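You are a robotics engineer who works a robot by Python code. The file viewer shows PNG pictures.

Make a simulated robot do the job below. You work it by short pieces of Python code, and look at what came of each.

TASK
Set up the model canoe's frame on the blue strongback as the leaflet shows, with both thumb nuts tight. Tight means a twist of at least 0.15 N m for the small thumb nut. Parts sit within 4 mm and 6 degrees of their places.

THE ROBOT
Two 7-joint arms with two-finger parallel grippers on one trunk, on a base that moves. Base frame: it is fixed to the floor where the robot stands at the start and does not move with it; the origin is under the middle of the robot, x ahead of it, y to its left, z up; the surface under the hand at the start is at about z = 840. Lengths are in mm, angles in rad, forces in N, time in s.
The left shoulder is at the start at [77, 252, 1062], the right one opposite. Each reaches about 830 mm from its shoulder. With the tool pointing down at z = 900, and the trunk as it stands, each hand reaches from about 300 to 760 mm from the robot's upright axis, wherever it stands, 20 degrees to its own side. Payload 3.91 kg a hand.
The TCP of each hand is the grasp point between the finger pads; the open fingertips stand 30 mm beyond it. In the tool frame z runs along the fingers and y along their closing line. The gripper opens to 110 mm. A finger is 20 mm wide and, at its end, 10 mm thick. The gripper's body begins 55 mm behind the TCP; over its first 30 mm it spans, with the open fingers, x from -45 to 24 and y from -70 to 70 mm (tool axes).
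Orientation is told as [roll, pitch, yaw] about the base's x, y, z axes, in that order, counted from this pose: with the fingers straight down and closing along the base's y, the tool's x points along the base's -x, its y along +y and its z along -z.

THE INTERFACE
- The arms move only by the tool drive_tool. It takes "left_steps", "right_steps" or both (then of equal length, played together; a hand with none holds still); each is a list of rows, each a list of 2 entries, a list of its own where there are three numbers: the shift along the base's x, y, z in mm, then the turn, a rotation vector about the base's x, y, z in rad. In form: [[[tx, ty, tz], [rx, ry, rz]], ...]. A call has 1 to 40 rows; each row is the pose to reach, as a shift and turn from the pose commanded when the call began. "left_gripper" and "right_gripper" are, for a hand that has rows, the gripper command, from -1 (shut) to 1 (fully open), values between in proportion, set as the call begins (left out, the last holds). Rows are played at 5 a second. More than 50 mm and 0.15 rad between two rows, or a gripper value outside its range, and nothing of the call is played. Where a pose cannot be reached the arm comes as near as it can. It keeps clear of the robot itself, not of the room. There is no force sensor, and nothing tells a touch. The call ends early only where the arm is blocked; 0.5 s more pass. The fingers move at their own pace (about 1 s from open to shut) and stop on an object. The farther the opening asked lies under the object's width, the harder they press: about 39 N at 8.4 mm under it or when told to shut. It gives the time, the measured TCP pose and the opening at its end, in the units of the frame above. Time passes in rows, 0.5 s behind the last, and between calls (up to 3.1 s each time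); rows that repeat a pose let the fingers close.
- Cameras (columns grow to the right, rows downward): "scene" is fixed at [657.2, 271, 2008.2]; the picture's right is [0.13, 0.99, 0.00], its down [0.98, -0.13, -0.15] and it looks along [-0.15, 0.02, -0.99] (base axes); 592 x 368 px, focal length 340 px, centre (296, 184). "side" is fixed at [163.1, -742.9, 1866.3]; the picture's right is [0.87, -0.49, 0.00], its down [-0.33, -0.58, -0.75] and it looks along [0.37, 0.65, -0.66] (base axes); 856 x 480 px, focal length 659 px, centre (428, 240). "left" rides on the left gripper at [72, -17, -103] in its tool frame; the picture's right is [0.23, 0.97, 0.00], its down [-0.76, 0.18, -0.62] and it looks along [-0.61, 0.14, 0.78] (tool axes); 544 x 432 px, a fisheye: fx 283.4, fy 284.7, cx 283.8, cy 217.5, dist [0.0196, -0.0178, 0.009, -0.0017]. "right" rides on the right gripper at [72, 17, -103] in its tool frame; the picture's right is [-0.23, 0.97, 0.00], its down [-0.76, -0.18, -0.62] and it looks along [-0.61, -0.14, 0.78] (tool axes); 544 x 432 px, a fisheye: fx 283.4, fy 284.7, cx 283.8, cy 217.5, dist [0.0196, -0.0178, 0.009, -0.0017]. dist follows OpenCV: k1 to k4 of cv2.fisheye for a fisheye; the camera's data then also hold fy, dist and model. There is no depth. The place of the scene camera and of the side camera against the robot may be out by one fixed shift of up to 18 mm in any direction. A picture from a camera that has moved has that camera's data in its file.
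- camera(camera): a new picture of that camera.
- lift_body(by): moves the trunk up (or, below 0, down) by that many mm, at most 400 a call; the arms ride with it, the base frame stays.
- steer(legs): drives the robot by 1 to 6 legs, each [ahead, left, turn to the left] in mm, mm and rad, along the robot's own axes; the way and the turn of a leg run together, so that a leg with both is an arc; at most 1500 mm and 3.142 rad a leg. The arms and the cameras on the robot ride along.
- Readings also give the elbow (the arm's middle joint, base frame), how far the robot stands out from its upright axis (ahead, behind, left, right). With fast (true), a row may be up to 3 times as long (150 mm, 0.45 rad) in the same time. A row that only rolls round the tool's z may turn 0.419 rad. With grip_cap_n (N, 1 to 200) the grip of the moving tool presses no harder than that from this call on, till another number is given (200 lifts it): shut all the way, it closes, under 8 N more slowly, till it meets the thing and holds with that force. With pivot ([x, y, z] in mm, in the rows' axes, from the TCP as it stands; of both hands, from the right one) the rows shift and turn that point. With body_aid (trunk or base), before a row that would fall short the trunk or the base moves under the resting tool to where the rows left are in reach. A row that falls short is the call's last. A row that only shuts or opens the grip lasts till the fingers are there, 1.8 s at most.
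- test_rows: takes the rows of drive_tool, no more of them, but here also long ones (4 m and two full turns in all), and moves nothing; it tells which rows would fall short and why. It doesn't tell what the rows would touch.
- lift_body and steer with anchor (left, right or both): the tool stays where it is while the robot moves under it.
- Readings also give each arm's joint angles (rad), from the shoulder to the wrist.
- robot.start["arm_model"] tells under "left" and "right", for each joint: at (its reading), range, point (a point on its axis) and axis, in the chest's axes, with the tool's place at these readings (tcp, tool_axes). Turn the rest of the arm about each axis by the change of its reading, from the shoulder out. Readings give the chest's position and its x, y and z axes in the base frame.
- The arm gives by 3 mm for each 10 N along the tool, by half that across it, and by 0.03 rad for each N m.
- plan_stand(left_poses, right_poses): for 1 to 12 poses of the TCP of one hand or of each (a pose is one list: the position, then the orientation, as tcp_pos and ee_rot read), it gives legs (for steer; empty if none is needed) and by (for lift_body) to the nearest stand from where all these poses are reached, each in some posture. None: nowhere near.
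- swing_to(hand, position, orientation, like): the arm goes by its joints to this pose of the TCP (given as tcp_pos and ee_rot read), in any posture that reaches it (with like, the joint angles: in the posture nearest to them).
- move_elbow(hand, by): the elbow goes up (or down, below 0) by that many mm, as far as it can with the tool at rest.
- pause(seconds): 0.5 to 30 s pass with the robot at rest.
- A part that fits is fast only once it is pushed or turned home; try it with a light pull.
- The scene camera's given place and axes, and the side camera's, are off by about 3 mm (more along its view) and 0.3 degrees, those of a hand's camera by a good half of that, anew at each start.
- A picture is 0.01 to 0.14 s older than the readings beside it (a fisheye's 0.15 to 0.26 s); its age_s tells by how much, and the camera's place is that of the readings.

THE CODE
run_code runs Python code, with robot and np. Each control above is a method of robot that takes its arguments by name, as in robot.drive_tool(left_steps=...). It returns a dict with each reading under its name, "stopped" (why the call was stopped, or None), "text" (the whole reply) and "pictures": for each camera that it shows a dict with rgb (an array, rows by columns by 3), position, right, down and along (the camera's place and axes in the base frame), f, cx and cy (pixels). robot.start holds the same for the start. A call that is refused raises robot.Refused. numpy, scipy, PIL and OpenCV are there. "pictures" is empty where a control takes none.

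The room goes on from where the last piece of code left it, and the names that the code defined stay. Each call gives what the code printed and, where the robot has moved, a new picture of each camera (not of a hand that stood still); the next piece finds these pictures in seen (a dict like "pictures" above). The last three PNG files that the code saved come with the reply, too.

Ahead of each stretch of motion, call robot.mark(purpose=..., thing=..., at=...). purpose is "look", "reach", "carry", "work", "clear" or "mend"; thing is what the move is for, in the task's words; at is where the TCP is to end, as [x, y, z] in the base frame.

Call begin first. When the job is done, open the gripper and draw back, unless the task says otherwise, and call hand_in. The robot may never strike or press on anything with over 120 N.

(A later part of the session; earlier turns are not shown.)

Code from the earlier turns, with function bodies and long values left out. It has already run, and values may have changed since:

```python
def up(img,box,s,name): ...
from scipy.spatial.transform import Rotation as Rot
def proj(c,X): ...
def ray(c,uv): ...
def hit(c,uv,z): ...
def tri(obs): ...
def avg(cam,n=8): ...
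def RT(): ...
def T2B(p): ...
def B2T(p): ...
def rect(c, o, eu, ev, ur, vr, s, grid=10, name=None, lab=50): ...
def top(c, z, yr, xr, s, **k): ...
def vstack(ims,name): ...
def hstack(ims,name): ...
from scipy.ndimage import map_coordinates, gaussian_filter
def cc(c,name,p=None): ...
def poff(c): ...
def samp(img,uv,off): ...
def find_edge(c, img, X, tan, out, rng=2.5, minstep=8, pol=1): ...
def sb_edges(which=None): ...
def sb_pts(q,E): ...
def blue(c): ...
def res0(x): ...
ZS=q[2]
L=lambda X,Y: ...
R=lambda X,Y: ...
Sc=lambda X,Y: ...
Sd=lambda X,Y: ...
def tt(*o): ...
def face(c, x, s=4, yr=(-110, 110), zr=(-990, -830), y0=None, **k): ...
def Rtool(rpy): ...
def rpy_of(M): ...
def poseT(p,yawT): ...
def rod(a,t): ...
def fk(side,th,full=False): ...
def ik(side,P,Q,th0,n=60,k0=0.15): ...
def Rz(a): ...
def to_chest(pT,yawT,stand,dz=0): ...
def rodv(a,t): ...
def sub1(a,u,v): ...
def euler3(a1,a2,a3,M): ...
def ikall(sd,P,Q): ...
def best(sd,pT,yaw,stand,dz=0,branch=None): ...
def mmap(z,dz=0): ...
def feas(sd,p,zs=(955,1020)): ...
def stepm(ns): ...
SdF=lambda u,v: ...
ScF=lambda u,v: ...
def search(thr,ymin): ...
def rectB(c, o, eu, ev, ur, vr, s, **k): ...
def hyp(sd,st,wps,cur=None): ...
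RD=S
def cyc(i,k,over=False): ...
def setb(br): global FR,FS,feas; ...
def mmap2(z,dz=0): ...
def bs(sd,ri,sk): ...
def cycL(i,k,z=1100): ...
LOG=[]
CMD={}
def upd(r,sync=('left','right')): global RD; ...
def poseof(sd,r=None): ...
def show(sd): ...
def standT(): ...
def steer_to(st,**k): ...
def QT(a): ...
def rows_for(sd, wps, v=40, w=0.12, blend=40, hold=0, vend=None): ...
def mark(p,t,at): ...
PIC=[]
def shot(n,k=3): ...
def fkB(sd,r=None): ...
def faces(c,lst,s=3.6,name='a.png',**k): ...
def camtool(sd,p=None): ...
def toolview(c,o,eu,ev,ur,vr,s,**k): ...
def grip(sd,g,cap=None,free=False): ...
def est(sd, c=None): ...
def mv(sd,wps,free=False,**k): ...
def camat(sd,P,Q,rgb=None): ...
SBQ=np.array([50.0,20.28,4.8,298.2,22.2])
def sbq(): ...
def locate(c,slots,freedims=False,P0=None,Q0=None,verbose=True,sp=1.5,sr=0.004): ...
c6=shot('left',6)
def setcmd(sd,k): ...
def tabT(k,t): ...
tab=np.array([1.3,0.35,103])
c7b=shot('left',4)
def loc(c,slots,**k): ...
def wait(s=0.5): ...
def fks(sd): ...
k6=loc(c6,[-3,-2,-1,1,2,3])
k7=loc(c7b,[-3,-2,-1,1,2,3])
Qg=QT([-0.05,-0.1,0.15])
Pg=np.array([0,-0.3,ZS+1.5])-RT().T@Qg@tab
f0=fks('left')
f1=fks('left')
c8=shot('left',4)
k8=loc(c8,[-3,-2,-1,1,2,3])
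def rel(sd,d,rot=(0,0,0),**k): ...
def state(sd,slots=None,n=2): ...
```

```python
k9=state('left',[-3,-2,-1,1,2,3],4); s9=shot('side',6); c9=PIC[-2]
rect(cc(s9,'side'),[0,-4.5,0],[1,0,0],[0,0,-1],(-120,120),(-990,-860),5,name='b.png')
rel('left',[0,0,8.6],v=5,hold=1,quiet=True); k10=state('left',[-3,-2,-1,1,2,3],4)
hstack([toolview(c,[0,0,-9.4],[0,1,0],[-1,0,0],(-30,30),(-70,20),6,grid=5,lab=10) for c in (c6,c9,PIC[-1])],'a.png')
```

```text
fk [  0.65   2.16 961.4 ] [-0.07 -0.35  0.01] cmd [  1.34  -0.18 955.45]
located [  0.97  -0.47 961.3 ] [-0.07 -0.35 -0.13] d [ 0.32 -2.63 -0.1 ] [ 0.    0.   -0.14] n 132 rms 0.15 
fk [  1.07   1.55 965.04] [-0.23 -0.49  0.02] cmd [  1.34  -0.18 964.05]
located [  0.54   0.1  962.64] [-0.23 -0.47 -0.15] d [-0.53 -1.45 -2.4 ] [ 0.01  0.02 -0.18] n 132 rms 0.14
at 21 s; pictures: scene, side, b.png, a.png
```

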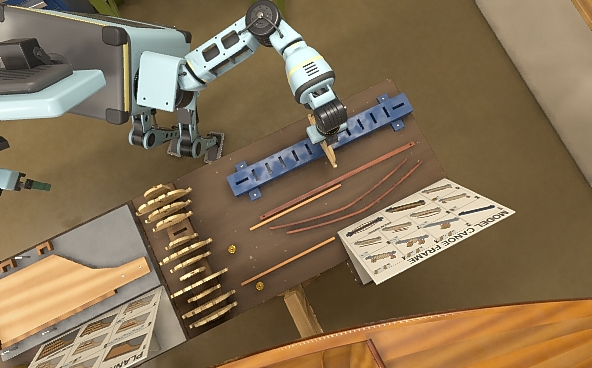

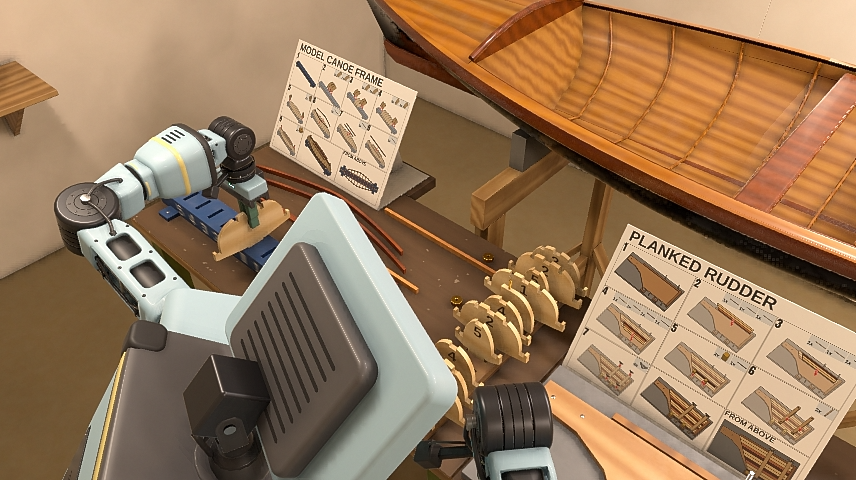

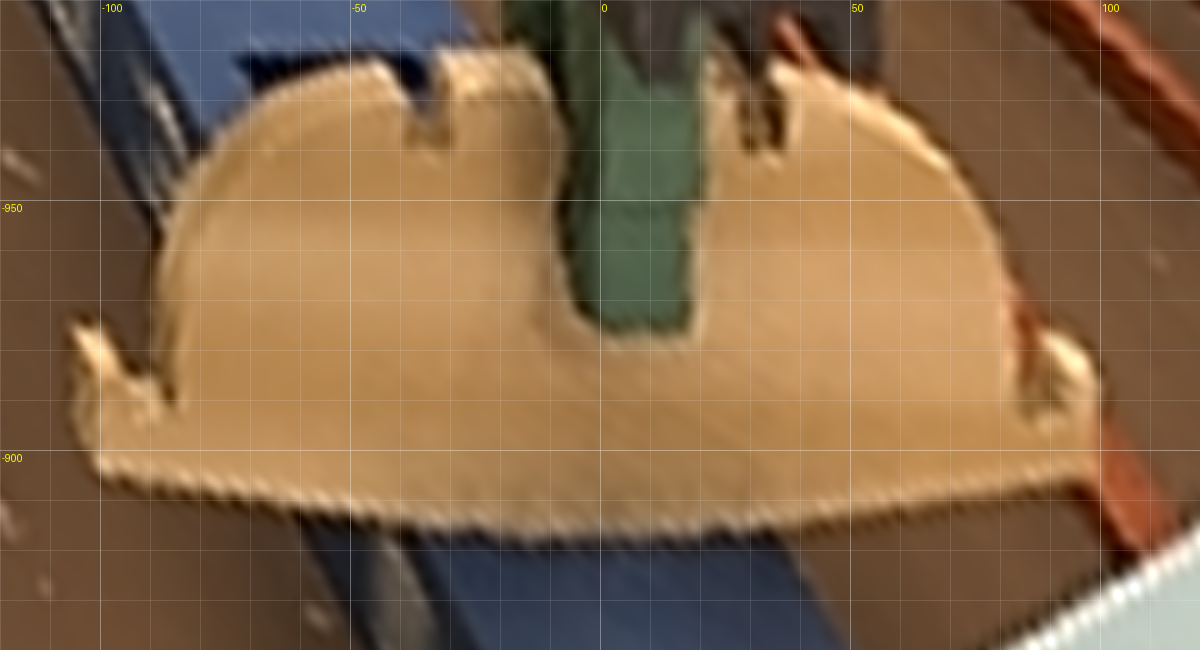

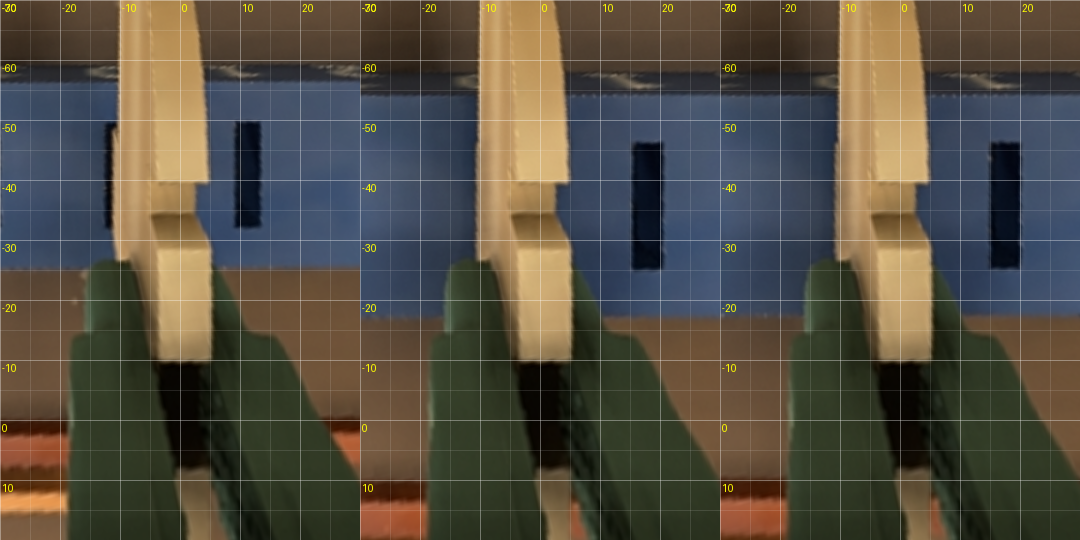

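```python
k10=state('left',[-3,-2,-1,1,2,3],4)
rel('left',[0,0,2.5],v=5,hold=1,quiet=True); k11=state('left',[-3,-2,-1,1,2,3],4)
hstack([toolview(c,[0,0,-9.4],[0,1,0],[-1,0,0],(-30,30),(-70,20),6,grid=5,lab=10) for c in (c9,PIC[-1])],'a.png')
```

```text
fk [  1.07   1.55 965.04] [-0.23 -0.49  0.02] cmd [  1.34  -0.18 964.05]
located [  0.53   0.1  962.64] [-0.23 -0.47 -0.16] d [-0.54 -1.45 -2.4 ] [ 0.    0.02 -0.18] n 132 rms 0.14 
fk [  1.2    0.93 967.24] [-0.25 -0.24 -0.02] cmd [  1.34  -0.18 966.55]
located [  0.83   0.18 964.86] [-0.29 -0.25 -0.08] d [-0.37 -0.76 -2.37] [-0.05 -0.01 -0.06] n 132 rms 0.13
at 22 s; pictures: scene, side, a.png
```

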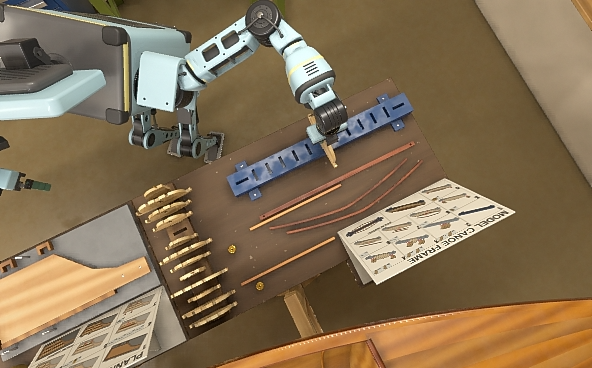

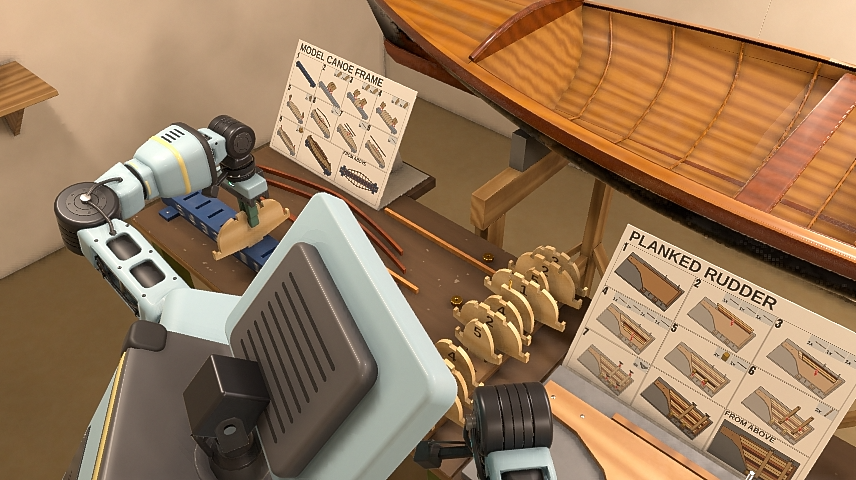

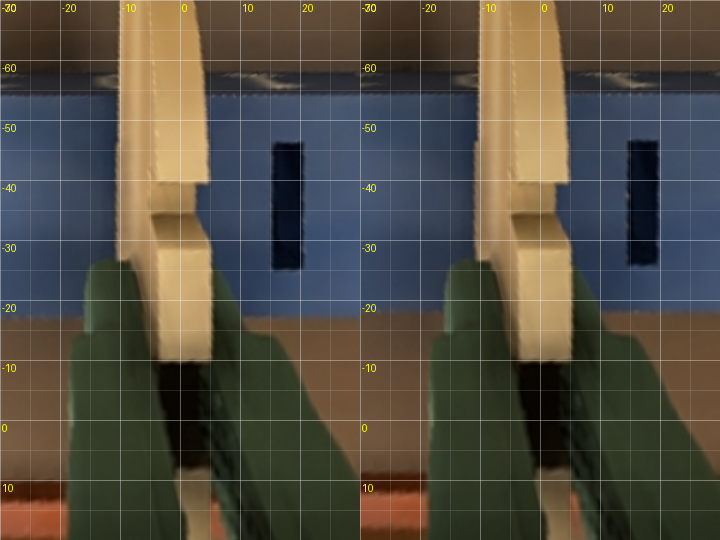

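```python
rel('left',[-0.3,0.2,-17.2],v=5,hold=2,quiet=True); k12=state('left',[-3,-2,-1,1,2,3],4); c12=PIC[-1]
rel('left',[0,0,16.5],v=6,hold=1,quiet=True); k13=state('left',[-3,-2,-1,1,2,3],4)
hstack([toolview(c,[0,0,-9.4],[0,1,0],[-1,0,0],(-30,30),(-70,20),6,grid=5,lab=10) for c in (c9,c12,PIC[-1])],'a.png')
```

```text
fk [  1.77   1.33 961.67] [-0.18 -0.51 -0.06] cmd [  1.04   0.02 949.35]
located [  0.5    0.07 961.29] [-0.17 -0.5  -0.06] d [-1.26 -1.26 -0.38] [ 0.01  0.01 -0.  ] n 132 rms 0.11 
fk [  0.18   1.29 965.89] [-0.32 -0.51 -0.01] cmd [  1.04   0.02 965.85]
located [  0.52   0.27 963.38] [-0.33 -0.5  -0.06] d [ 0.33 -1.03 -2.51] [-0.01  0.   -0.05] n 132 rms 0.15
at 25 s; pictures: scene, side, a.png
```

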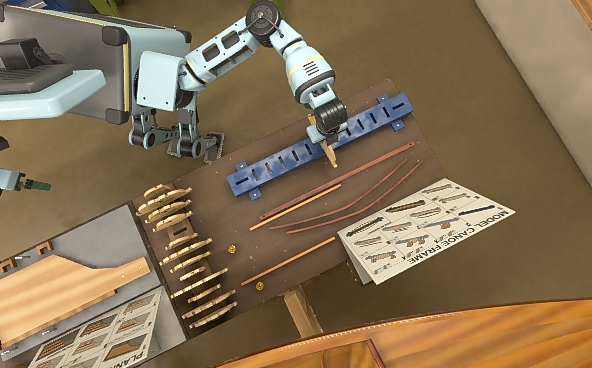

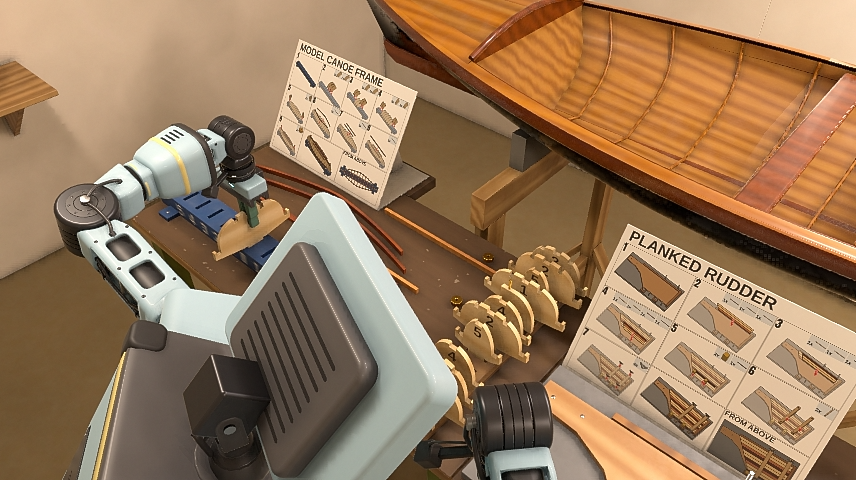

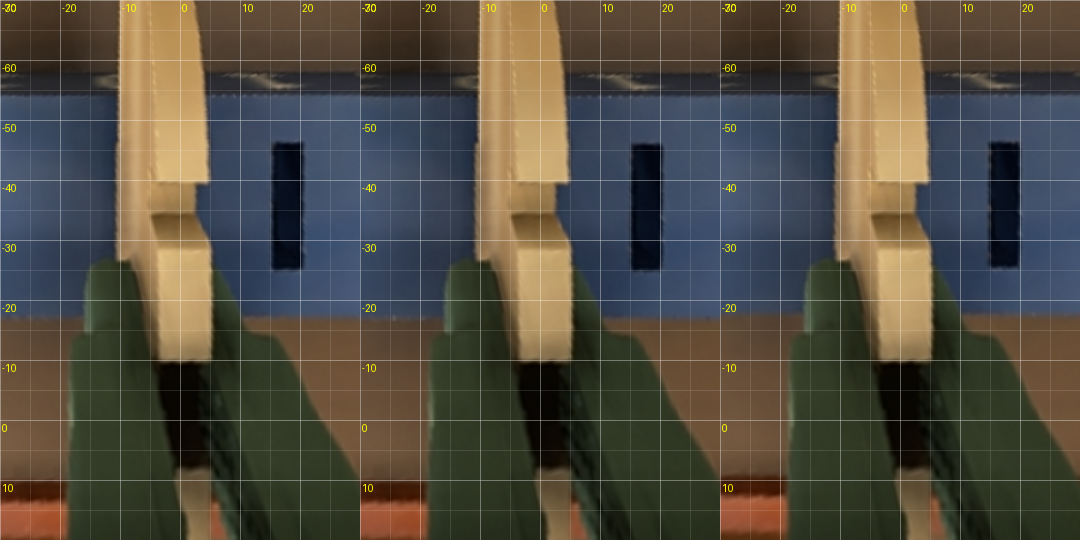

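```python
def rows_for(sd,wps,v=42,w=0.125,blend=40,hold=0,acc=16):
    P0,Q0=CMD[sd]; Ps=[P0]+[T2B(x[0]) for x in wps]; Qs=[Q0]+[x[1] if np.ndim(x[1])==2 else QT(x[1]) for x in wps]; vs=[x[2] if len(x)>2 else v for x in wps]
    rv=[np.zeros(3)]
    for Q in Qs[1:]:
        r=Rot.from_matrix(Q@Q0.T).as_rotvec(); n=np.linalg.norm(r)
        if n>1:
            r2=r*(n-2*np.pi)/n
            if np.linalg.norm(r2-rv[-1])<np.linalg.norm(r-rv[-1]): r=r2
        rv.append(r)
    K=42/w; Z=np.c_[np.array(Ps)-P0,np.array(rv)*K]; pts=[Z[0]]; vl=[vs[0]]
    def line(B,vv):
        A=pts[-1]; n=int(np.linalg.norm(B-A)/0.5)+2
        for t in np.linspace(0,1,n)[1:]: pts.append(A+(B-A)*t); vl.append(vv)
    for i in range(1,len(Z)-1):
        a=Z[i-1]-Z[i]; b=Z[i+1]-Z[i]; la=np.linalg.norm(a); lb=np.linalg.norm(b); bl=blend[i-1] if np.ndim(blend) else blend
        A=Z[i]+a*min(0.5,bl/max(la,1e-6)); B=Z[i]+b*min(0.5,bl/max(lb,1e-6)); line(A,vs[i-1])
        for t in np.linspace(0,1,60)[1:]: pts.append((1-t)**2*A+2*t*(1-t)*Z[i]+t*t*B); vl.append(min(vs[i-1]*(1-t)+vs[i]*t,max(1.2*bl,min(vs[i-1],vs[i]))))
    line(Z[-1],vs[-1]); pts=np.array(pts); V=np.array(vl,float); d=np.diff(pts,axis=0); ds=np.maximum(np.linalg.norm(d[:,:3],axis=1),np.linalg.norm(d[:,3:],axis=1))+1e-9
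    V[0]=min(V[0],acc*0.5); V[-1]=min(V[-1],acc*0.2)
    for i in range(1,len(V)): V[i]=min(V[i],np.sqrt(V[i-1]**2+2*acc*ds[i-1]))
    for i in range(len(V)-2,-1,-1): V[i]=min(V[i],np.sqrt(V[i+1]**2+2*acc*ds[i]))
    T=np.r_[0,np.cumsum(ds/((V[1:]+V[:-1])/2))]; n=max(1,int(np.ceil(T[-1]-0.02))); ts=np.arange(1,n+1)/n*T[-1]
    Zs=np.stack([np.interp(ts,T,pts[:,j]) for j in range(6)],1)
    rows=[[list(map(float,z[:3])),list(map(float,z[3:]/K))] for z in Zs]; rows+=[rows[-1]]*hold
    return rows,(Ps[-1],Qs[-1])
def here(sd): return B2T(CMD[sd][0]),CMD[sd][1]
rel('left',[0,0,-6.5],v=5,quiet=True); k=state('left',[-3,-2,-1,1,2,3])
mark('clear','mould 0',[1,0,1015])
grip('left',23)
RX=[58.3+36.0*(i-4) for i in range(13)]; RY=-557.8
mark('reach','mould 1',[RX[1],RY,948])
p,Q=here('left')
w=[(p+[0,0,62],Q),([-10,-300,1035],-55),([RX[1],RY,1030],-90),([RX[1],RY,985],-90,25),([RX[1],RY,947.5],-90,14)]
print(mv('left',w,test=True,blend=[18,100,20,10]))
mv('left',w,blend=[18,100,20,10])
```

```text
fk [  0.48   1.09 961.66] [-0.18 -0.24  0.01] cmd [  1.04   0.02 959.35]
located [  0.87   0.12 962.44] [-0.21 -0.24 -0.06] d [ 0.38 -0.98  0.78] [-0.03 -0.   -0.07] n 132 rms 0.11 
t26.2 left T [  0.73   1.67 959.7 ] rpy [-0.11 -0.23 -0.02] open 22.4 q [ 1.75  2.4  -1.32  1.67  1.85 -1.53 -0.03]
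    off aim [-0.31  1.65  0.35]
(22, 'every row is in reach')
t31.3 left T [ -51.15 -556.74  948.7 ] rpy [  0.34  -0.23 -89.98] open 22.4 q [ 0.    2.33  0.65  2.27  2.03 -1.13  0.14]
    rows 22 off aim [-1.45  1.06  1.2 ] [-0.23 -0.34  0.02]
at 31 s; pictures: scene, left, side
```

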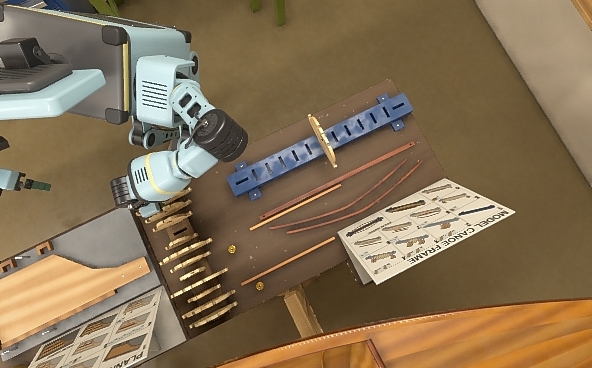

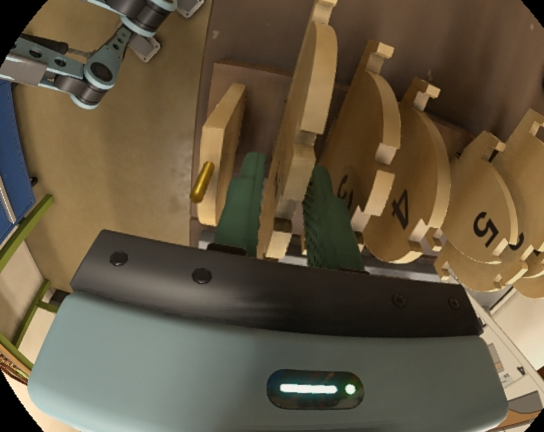

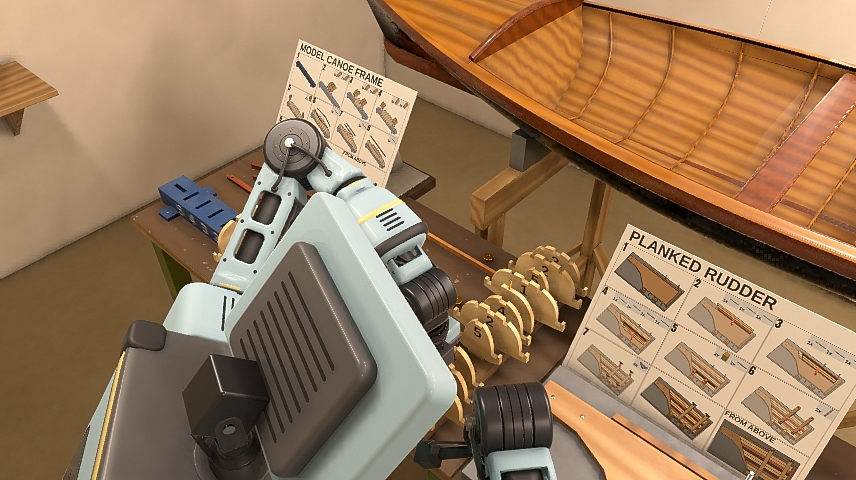

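```python
def topedge(c,z=-9.4,xr=(13,26)):
    # y of the two top edges of the near tooth in the tool frame
    ct=camtool(c['name']); img=c['rgb'][...,0].astype(float); ys=np.arange(-12,12,0.1); xs=np.arange(*xr,1.)
    X=np.stack(np.broadcast_arrays(xs[:,None],ys[None],z),-1); pr=samp(img,proj(ct,X),0).mean(0); g=np.gradient(gaussian_filter(pr,2))
    return ys,pr,g
cg=shot('left',3); print(fks('left'))
a=toolview(cg,[0,0,-9.4],[0,1,0],[-1,0,0],(-30,30),(-70,20),6,grid=5,lab=10); a.save('a.png')
```

```text
(array([ -50.55, -556.89,  948.81]), array([  0.37,  -0.21, -90.07]))
at 31 s; pictures: a.png
```

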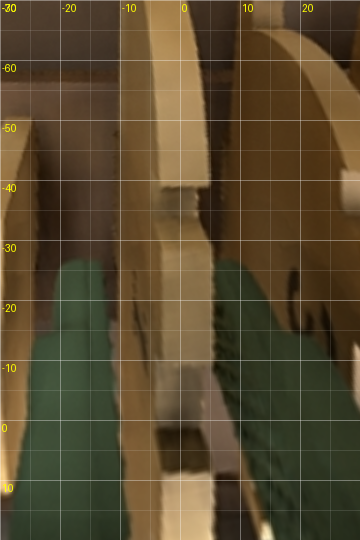

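```python
def carry(sd,k,zc,pitch=-0.2,test=False,dy=0,mid=None):
    p,Q=here(sd); y=50*k
    w=[(p+[0,0,45],Q,22),([p[0],p[1]+90,max(zc,1070)],Q)]
    w+=[(mid or [p[0]*0.4,(y-460)/2,max(zc,1050)],[0,pitch,-35])]
    w+=[([0.8,y+dy,zc],[0,pitch,0]),([0.8,y+dy,1012],[0,pitch,0],30),([0.8,y+dy,994],[0,pitch,0],7)]
    return mv(sd,w,blend=[15,45,100,18,5],test=test)
print(carry('left',1,1092,test=True))
grip('left',0); print(fks('left'))
mark('carry','mould 1',[1,50,961])
carry('left',1,1092)
```

```text
(26, 'every row is in reach')
t31.9 left T [ -51.12 -556.64  948.3 ] rpy [  0.34  -0.23 -89.98] open 8.6 q [ 0.    2.33  0.65  2.27  2.03 -1.13  0.14]
    off aim [-1.42  1.16  0.8 ]
(array([ -50.48, -556.91,  948.66]), array([  0.36,  -0.21, -90.07]))
t38.0 left T [  0.07  49.96 994.  ] rpy [ 0.17 -0.57  0.03] open 8.6 q [ 1.75  2.37 -1.25  1.46  1.84 -1.63 -0.19]
    rows 26 off aim [-0.73 -0.04  0.  ] [ 0.17 -0.37  0.03]
at 38 s; pictures: scene, left, side
```

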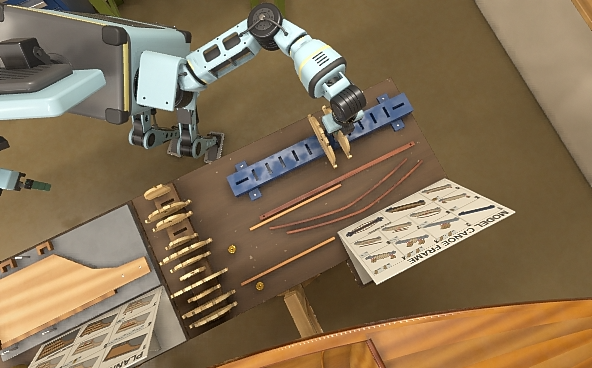

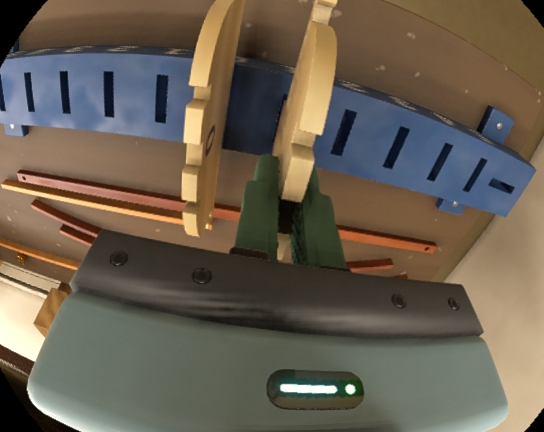

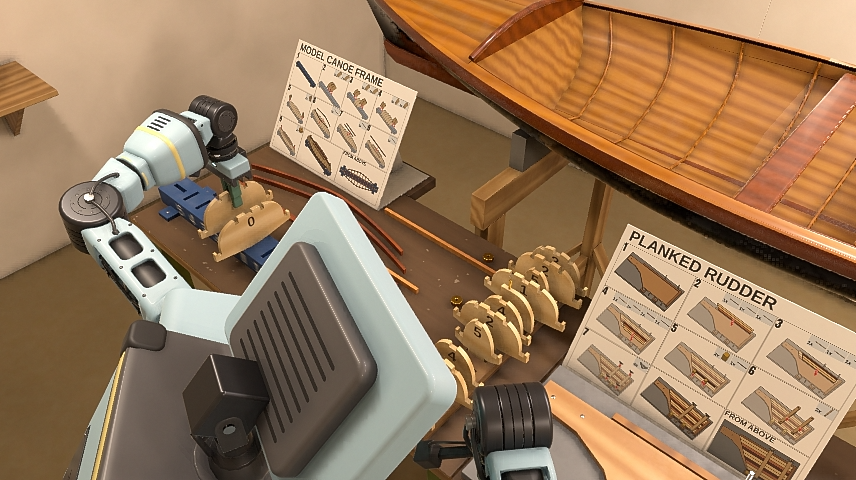

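```python
def inhand(c,z=103):
    sd=c['name']; sg=-1 if sd=='left' else 1
    ct=camtool(sd); img=c['rgb'][...,0].astype(float)
    ys=np.arange(1.5,8,0.05); xs=np.arange(-10,15,1.)
    pr=samp(img,proj(ct,np.stack(np.broadcast_arrays(xs[:,None],sg*ys[None],z),-1)),0).mean(0)
    g=-np.gradient(gaussian_filter(pr,4)); w=np.clip(g-0.6*g.max(),0,None); ye=(w*ys).sum()/w.sum()
    xs=np.arange(15,27,0.05); yy=np.array([ye-0.9,ye-0.6])
    pr=samp(img,proj(ct,np.stack(np.broadcast_arrays(xs[None],sg*yy[:,None],z),-1)),0).mean(0)
    g=-np.gradient(gaussian_filter(pr,5)); w=np.clip(g-0.6*g.max(),0,None); xe=(w*xs).sum()/w.sum()
    xs=np.arange(5,15,0.05); yy=np.arange(-2,3,.5)
    pr=samp(img,proj(ct,np.stack(np.broadcast_arrays(xs[None],yy[:,None],-9.4),-1)),0).mean(0)
    g=np.gradient(gaussian_filter(pr,4)); w=np.clip(g-0.6*g.max(),0,None); xn=(w*xs).sum()/w.sum()
    return np.array([xe,sg*ye,xn])
ch=shot('left',4); print(inhand(c6),inhand(c7b),inhand(ch))
kh=loc(ch,[-3,-2,-1,2,3,4])
hstack([top(kh,ZS,(20,110),(-45,45),7,grid=5,lab=10)]+[toolview(c,[0,0,103],[0,1,0],[-1,0,0],(-12,12),(-35,35),9,grid=1,lab=5) for c in (c6,ch)],'a.png')
```

```text
[20.41 -3.96  9.75] [19.55 -3.84  9.74] [19.28 -3.79  8.41]
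located [ -0.15  49.82 994.32] [ 0.22 -0.72 -0.09] d [-0.57 -0.88  0.  ] [-0.01  0.02 -0.01] n 132 rms 0.13
at 38 s; pictures: a.png
```

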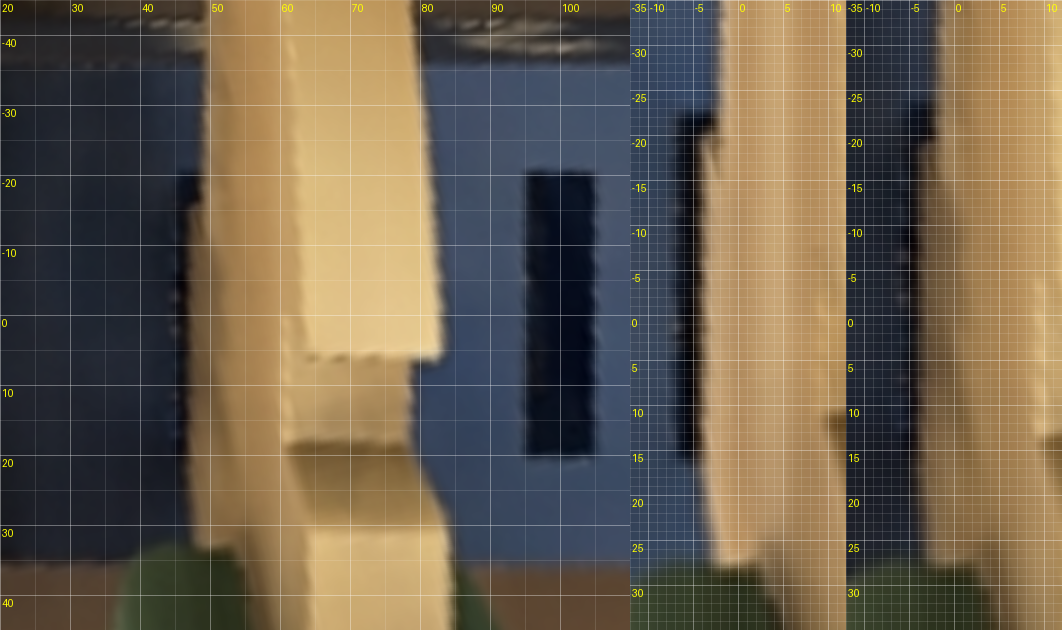

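```python
def enter(sd,k,tab,goal,rpy,slots,depth=4):
    setcmd(sd,k); Qg=QT(rpy); Pg=np.array([goal[0],goal[1],ZS+2.5])-RT().T@Qg@tab
    print('tab now',tabT(k,tab)); f0=fks(sd)[0]
    mv(sd,[(Pg,Qg,4),(Pg+[0,0,-2.5-depth],Qg,3.5)],blend=1.5,hold=1,quiet=True)
    f1=fks(sd)[0]; lag=(f1-f0)-(B2T(CMD[sd][0])-k['P'])
    k2=loc(shot(sd,2),slots); t=tabT(k2,tab); print('lag',lag,'tab',t)
    return k2,t
def seat(sd,t,slots,L=24.7,over=3.5):
    rel(sd,[0,0,-(t[2]-(ZS-L))-over+max(0,0)],v=8,quiet=True)
    k=loc(shot(sd,2),slots); return k
tab=np.array([0.1,0.35,103]); sl=[-3,-2,-1,2,3,4]
k,t=enter('left',kh,tab,(0,50),[0.1,-0.45,0],sl)
if t[2]<ZS-2:
    mark('work','mould 1',[0,50,961]); k=seat('left',t,sl); print(tabT(k,tab))
```

```text
tab now [  1.05  50.56 891.33]
located [ -0.24  48.76 982.54] [ 0.13 -0.35 -0.04] d [-0.88 -1.09 -0.7 ] [-0.02  0.01 -0.01] n 132 rms 0.12 
lag [ 0.77 -0.5   1.25] tab [  0.28  49.36 879.55]
located [  0.23  48.73 960.92] [ 0.18 -0.26 -0.04] d [ 0.96 -2.94 -0.75] [-0.21  0.01  0.02] n 129 rms 0.13 
[  0.6   49.41 857.92]
at 40 s; pictures: scene, left, side
```

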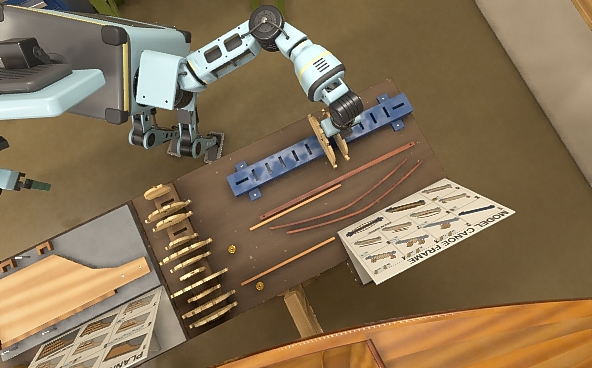

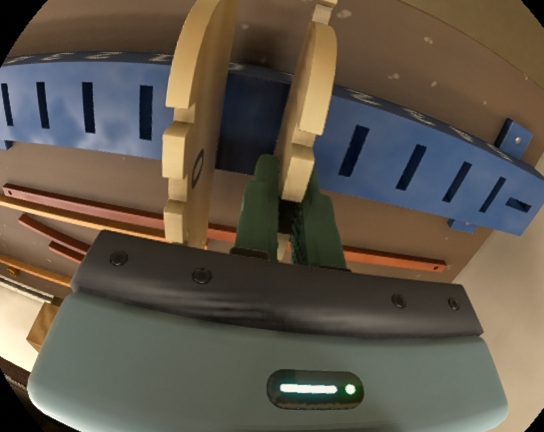

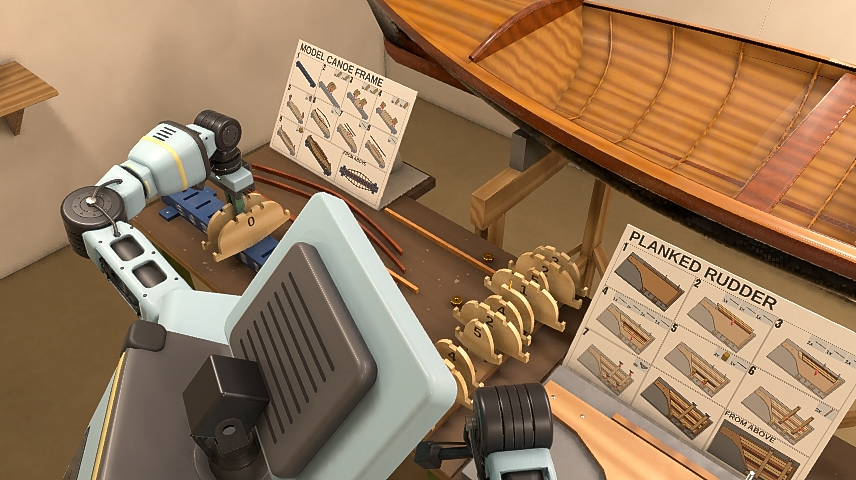

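```python
def release(sd,thing,g=23):
    p,Q=here(sd); mark('clear',thing,p+[0,0,65])
    r=upd(robot.drive_tool(**{sd+'_steps':[[[0,0,2.0],[0,0,0]],[[0,0,3.0],[0,0,0]]],sd+'_gripper':g/55-1}),sync=()); CMD[sd]=(CMD[sd][0]+[0,0,3.0],Q); print('open',r[sd+'_opening'])
def fetch(sd,i,thing,z=947.5,test=False,dy=0,zc=1030):
    p,Q=here(sd)
    w=[(p+[0,0,zc-5-p[2]],Q,30),([RX[i]*0.45,(p[1]+RY)/2,zc+5],-50),([RX[i],RY+dy,zc],-90),([RX[i],RY+dy,985],-90,25),([RX[i],RY+dy,z],-90,14)]
    if not test: mark('reach',thing,[RX[i],RY+dy,z])
    return mv(sd,w,test=test,blend=[18,100,20,10])
print(fetch('left',9,'mould 1',test=True))
release('left','mould 1'); fetch('left',9,'mould 1')
```

```text
(24, 'every row is in reach')
open 22.6
t46.5 left T [ 236.91 -555.91  947.6 ] rpy [  0.11   0.23 -90.04] open 22.6 q [-0.47  2.43  0.75  1.11  2.13 -1.39 -0.73]
    rows 24 off aim [-1.39  1.89  0.1 ] [ 0.23 -0.11 -0.04]
at 46 s; pictures: scene, left, side
```

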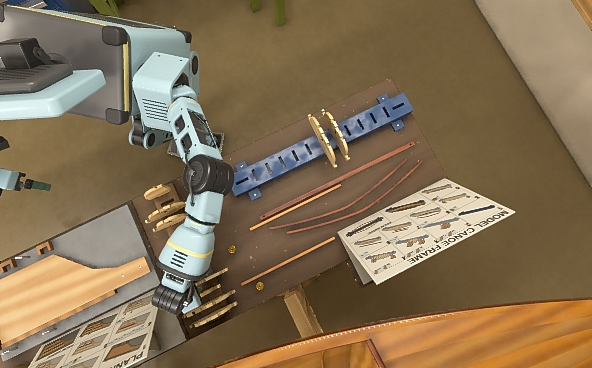

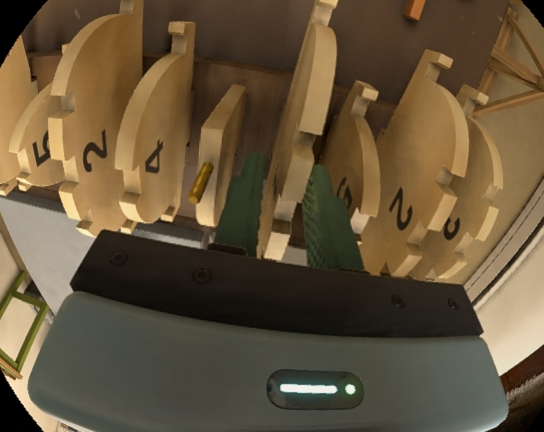

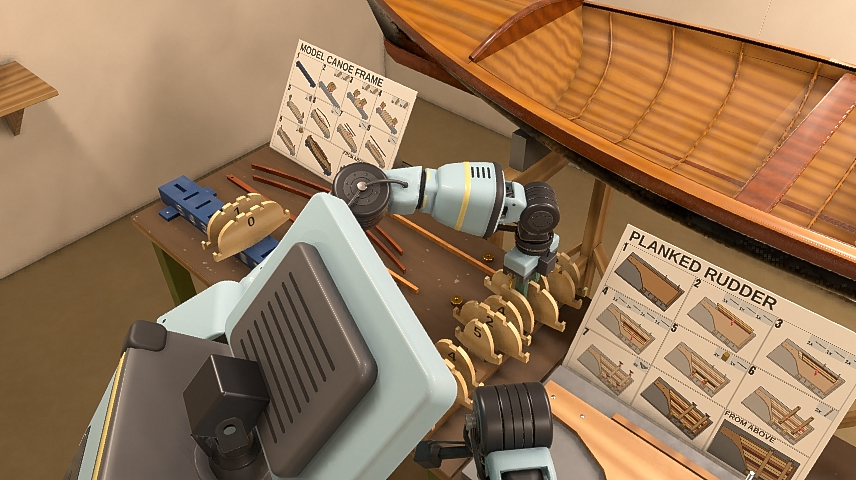

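```python
print(carry('left',-1,1040,test=True))
grip('left',0); fg=fks('left'); print(fg)
mark('carry','mould 1',[1,-50,961])
carry('left',-1,1040,pitch=fg[1][1])
```

```text
(24, 'every row is in reach')
t47.0 left T [ 236.88 -556.    947.7 ] rpy [  0.11   0.23 -90.04] open 8.6 q [-0.47  2.43  0.75  1.11  2.13 -1.39 -0.73]
    off aim [-1.42  1.8   0.2 ]
(array([ 237.42, -557.75,  946.44]), array([  0.07,   0.26, -89.99]))
t52.8 left T [  0.62 -48.89 996.  ] rpy [-0.23  0.34  0.03] open 8.6 q [ 1.69  2.41 -1.18  1.8   1.92 -1.59  0.12]
    rows 24 off aim [-0.18  1.11  2.  ] [-0.23  0.08  0.04]
at 53 s; pictures: scene, left, side
```

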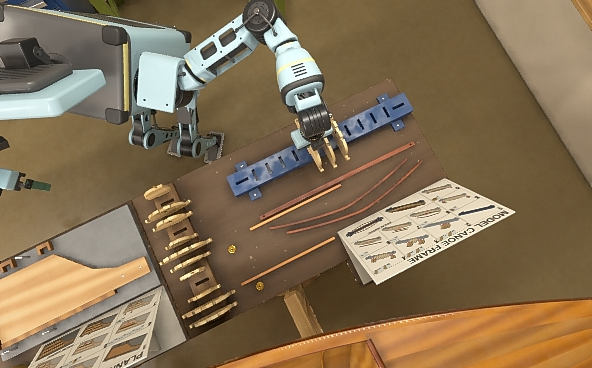

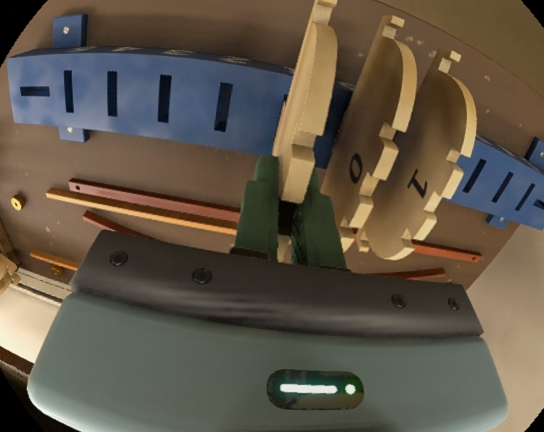

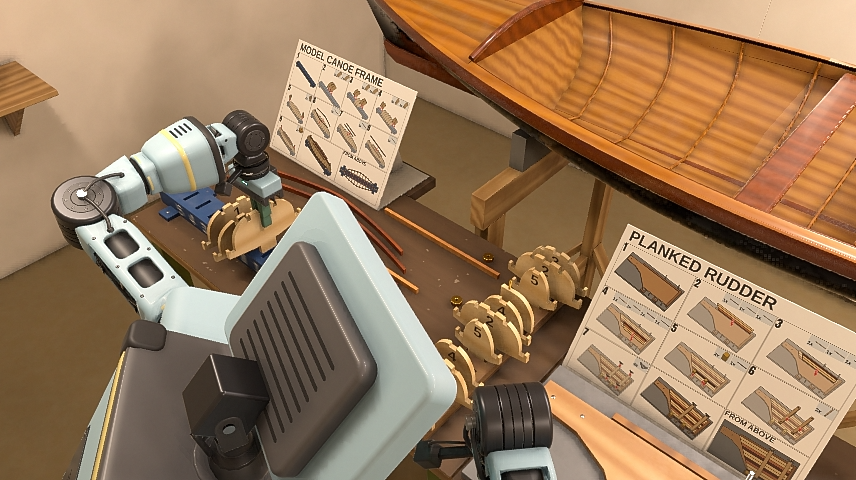

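```python
def look(sd,k,slots,z=103):
    global ch,kh,tab
    ch=shot(sd,4); ih=inhand(ch,z); kh=loc(ch,slots); sg=-1 if sd=='left' else 1
    tab=np.array([(ih[0]-19.1+ih[2]-8.4)/2,ih[1]-sg*4.45,z]); print('inhand',ih,'tab',tab,'at',tabT(kh,tab))
    hstack([top(kh,ZS,(50*k-60,50*k+60),(-45,45),7,grid=5,lab=10),toolview(ch,[0,0,z],[0,1,0],[-1,0,0],(-12,12),(-35,35),9,grid=1,lab=5)],'a.png')
sl=[-5,-4,-3,-2,3,4,5]; look('left',-1,sl)
```

```text
located [  1.25 -50.47 997.17] [-0.2   0.48  0.06] d [-0.19  0.84  1.06] [ 0.02 -0.    0.04] n 154 rms 0.11 
inhand [17.79 -3.78  7.78] tab [ -0.96   0.67 103.  ] at [  1.36 -50.16 894.17]
at 53 s; pictures: a.png
```

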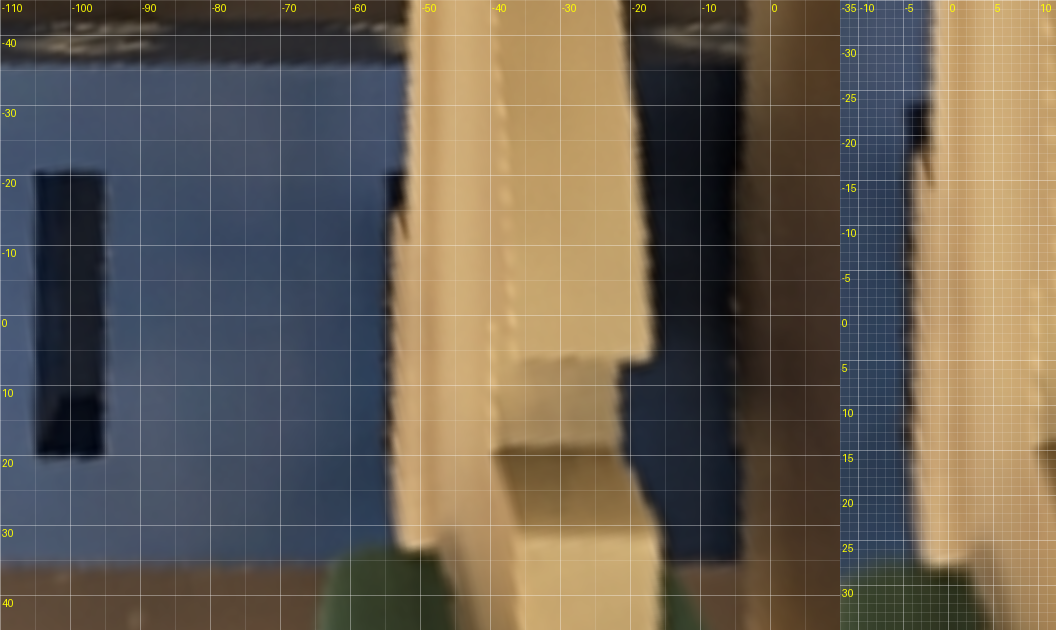

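```python
def put(sd,k,slots,thing,rpy=None,goal=None):
    a=np.degrees(rpy_of(RT().T@kh['Q'])); rpy=rpy or [a[0]*0.6,a[1],a[2]*0.6]
    kk,t=enter(sd,kh,tab,goal or (0,50*k),rpy,slots)
    if t[2]>ZS-2: print('NOT IN'); return False
    mark('work',thing,[0,50*k,961]); kk=seat(sd,t,slots); t=tabT(kk,tab); print('seated tab',t,'press mm',kk['P'][2]-B2T(CMD[sd][0])[2])
    return t[2]<ZS-22.5
if put('left',-1,sl,'mould 1'):
    release('left','mould 1'); fetch('left',6,'mould 2')
```

```text
tab now [  1.36 -50.16 894.17]
located [  1.13 -50.75 980.36] [-0.09  0.47  0.02] d [-0.22 -0.24  0.07] [-0.02  0.   -0.14] n 144 rms 0.13 
lag [ 1.27  0.79 -0.66] tab [  1.25 -50.24 877.35]
located [ -0.32 -50.68 959.77] [-0.17  0.1   0.04] d [-0.72 -1.51 -0.13] [0.05 0.02 0.06] n 122 rms 0.15 
seated tab [  0.47 -50.31 856.77] press mm 0.32103647380563416
open 22.7
t60.8 left T [ 129.31 -554.84  944.1 ] rpy [  0.23  -0.17 -89.75] open 22.7 q [-0.19  2.35  0.58  1.67  2.11 -1.23 -0.4 ]
    rows 22 off aim [-0.99  2.96 -3.4 ] [-0.17 -0.23  0.25]
at 61 s; pictures: scene, left, side
```

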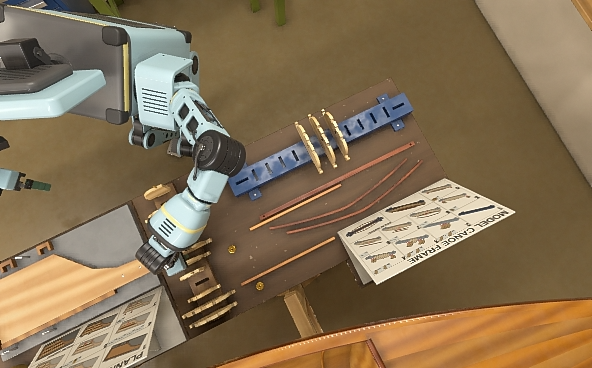

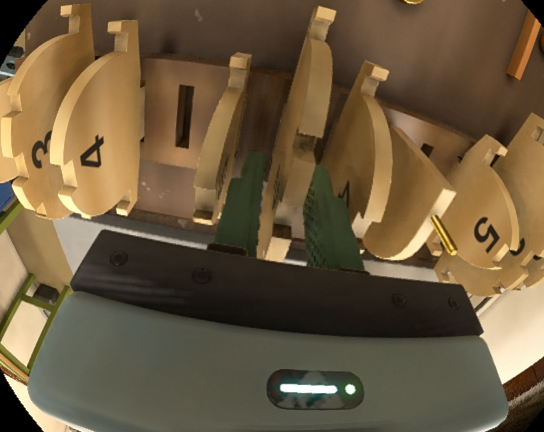

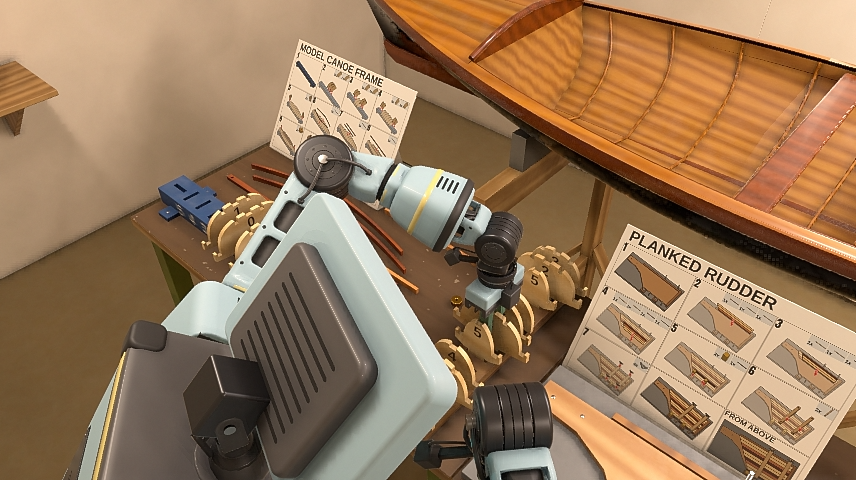

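```python
def inhand(c,z=103):
    sd=c['name']; sg=-1 if sd=='left' else 1
    ct=camtool(sd); img=c['rgb'][...,0].astype(float)
    ys=np.arange(1.5,8,0.05); xs=np.arange(-10,15,1.)
    pr=samp(img,proj(ct,np.stack(np.broadcast_arrays(xs[:,None],sg*ys[None],z),-1)),0).mean(0)
    g=-np.gradient(gaussian_filter(pr,4)); w=np.clip(g-0.6*g.max(),0,None); ye=(w*ys).sum()/w.sum()
    xs=np.arange(13,27,0.05); yy=np.array([ye-0.9,ye-0.6])
    pr=samp(img,proj(ct,np.stack(np.broadcast_arrays(xs[None],sg*yy[:,None],z),-1)),0).mean(0)
    g=-np.gradient(gaussian_filter(pr,5)); w=np.clip(g-0.6*g.max(),0,None); xe=(w*xs).sum()/w.sum()
    xs=np.arange(2,15,0.05); yy=np.arange(-2,3,.5)
    pr=samp(img,proj(ct,np.stack(np.broadcast_arrays(xs[None],yy[:,None],z-112.4),-1)),0).mean(0)
    g=np.gradient(gaussian_filter(pr,4)); w=np.clip(g-0.6*g.max(),0,None); xn=(w*xs).sum()/w.sum()
    return np.array([xe,sg*ye,xn])
def take(sd):
    global fg,ZT
    grip(sd,0); fg=fks(sd); ZT=(fg[0][2]+RD[sd+'_tcp_pos'][2])/2-845.9; print(fg,'ZT',ZT)
def carry(sd,k,zc,pitch=-0.2,test=False,dy=0,mid=None):
    p,Q=here(sd); y=50*k; dz=ZT-103
    w=[(p+[0,0,45],Q,22),([p[0],p[1]+90,max(zc,1070)],Q)]
    w+=[(mid or [p[0]*0.4,(y-460)/2,max(zc,1050)],[0,pitch,-35])]
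    w+=[([0,y+dy,zc],[0,pitch,0]),([0,y+dy,1012+dz],[0,pitch,0],30),([0,y+dy,994+dz],[0,pitch,0],7)]
    return mv(sd,w,blend=[15,45,100,18,5],test=test)
ZT=100; print(carry('left',2,1092,test=True))
take('left'); mark('carry','mould 2',[0,100,958])
carry('left',2,1092,pitch=fg[1][1])
```

```text
(27, 'every row is in reach')
t61.4 left T [ 128.14 -554.55  946.8 ] rpy [  0.11  -0.17 -89.75] open 8.9 q [-0.19  2.35  0.58  1.66  2.11 -1.23 -0.4 ]
    off aim [-2.16  3.25 -0.7 ]
(array([ 130.13, -555.5 ,  946.74]), array([  0.15,  -0.15, -89.67])) ZT 100.86990937647022
t67.4 left T [ -0.77  99.59 990.8 ] rpy [ 0.29 -0.06  0.21] open 8.9 q [ 1.69  2.32 -1.29  1.24  1.87 -1.61 -0.36]
    rows 27 off aim [-0.77 -0.41 -1.07] [0.29 0.09 0.21]
at 67 s; pictures: scene, left, side
```

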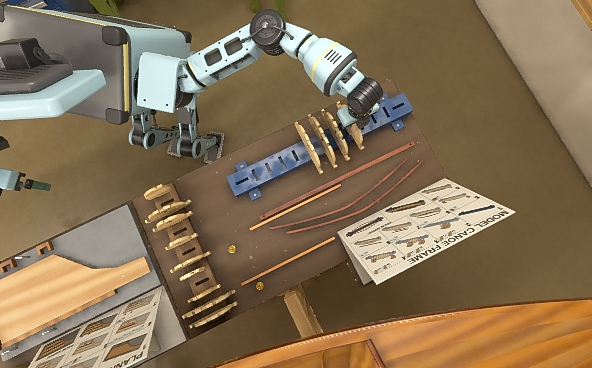

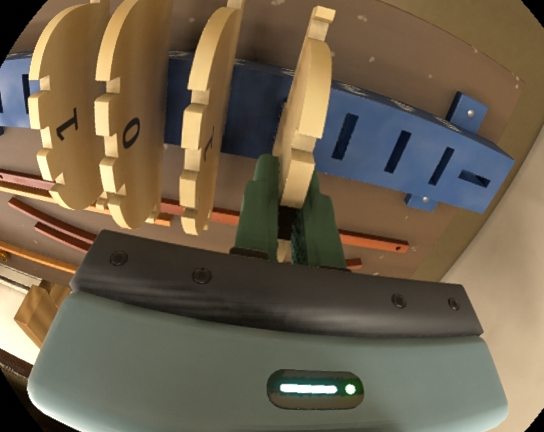

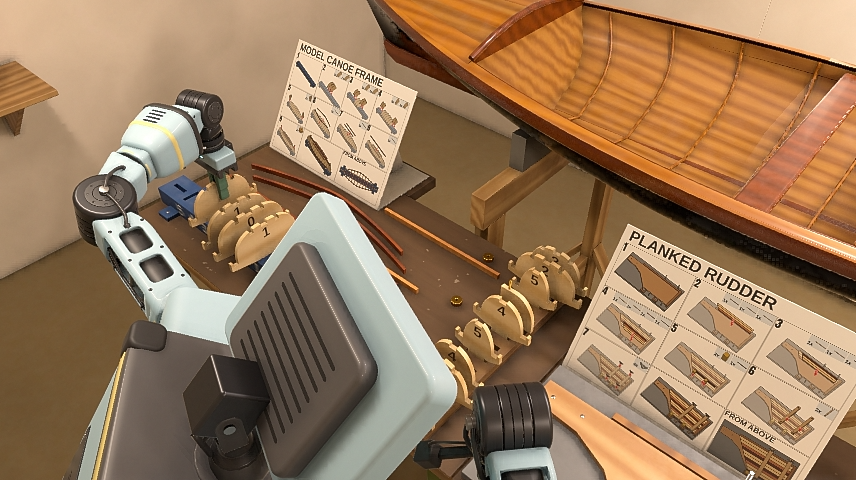

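```python
sl=[-5,-4,-3,3,4,5,'L']; look('left',2,sl,ZT)
```

```text
located [ -0.32  98.81 990.41] [ 0.31 -0.05  0.18] d [ 0.19 -1.36 -0.99] [-0.02 -0.01 -0.05] n 102 rms 0.14 
inhand [18.18 -3.62  6.82] tab [ -1.25   0.83 100.87] at [  1.02 100.2  889.55]
at 67 s; pictures: a.png
```

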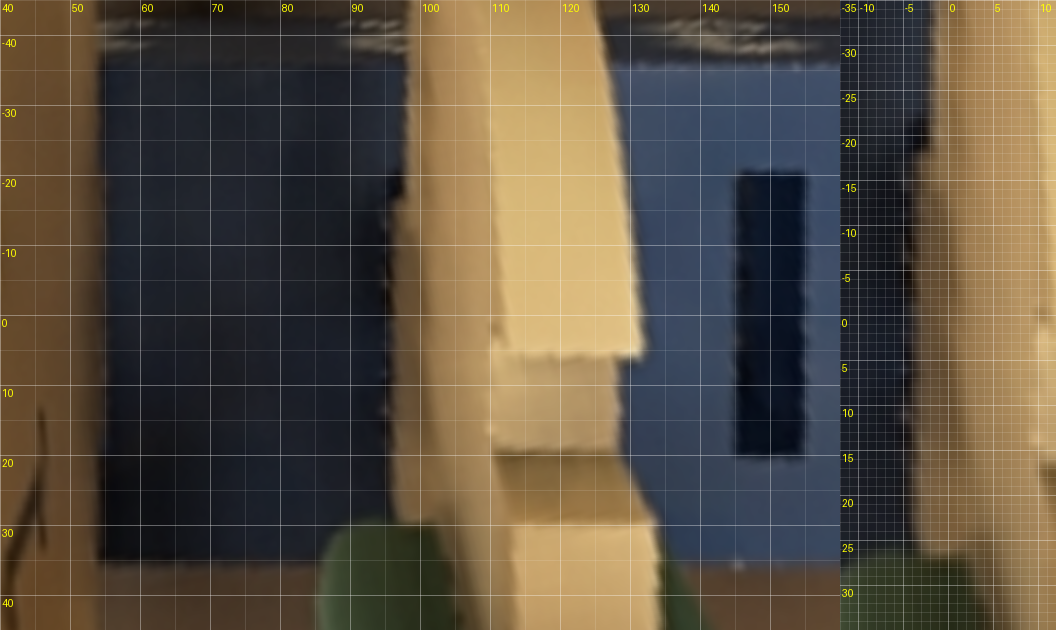

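```python
def seat(sd,t,slots,L=24.7,over=3.0):
    # aim the command 3 mm below the seat
    p,Q=here(sd); zs=ZS-L+tab[2]
    rel(sd,[0,0,zs-over-p[2]],v=8,quiet=True)
    return loc(shot(sd,2),slots)
if put('left',2,sl,'mould 2'):
    release('left','mould 2'); fetch('left',2,'mould 3',dy=-0.8,z=948.5)
```

```text
tab now [  1.02 100.2  889.55]
located [ -1.26  99.39 979.99] [ 0.17 -0.13  0.16] d [-0.47 -1.82 -0.02] [ 0.09 -0.    0.03] n 95 rms 0.12 
lag [ 0.75  1.01 -0.84] tab [  0.21 100.54 879.12]
located [ -1.43  99.48 958.22] [ 0.02 -0.21  0.22] d [-0.52 -1.33 -1.14] [ 0.04 -0.    0.01] n 88 rms 0.15 
seated tab [  0.18 100.36 857.36] press mm 2.0502029007981264
open 22.7
t75.6 left T [ -12.12 -556.3   946.4 ] rpy [ -0.34  -0.06 -89.98] open 22.7 q [ 0.    2.34  0.57  2.15  2.07 -1.13 -0.01]
    rows 24 off aim [ 1.58  2.3  -2.1 ] [-0.06  0.34  0.02]
at 76 s; pictures: scene, left, side
```

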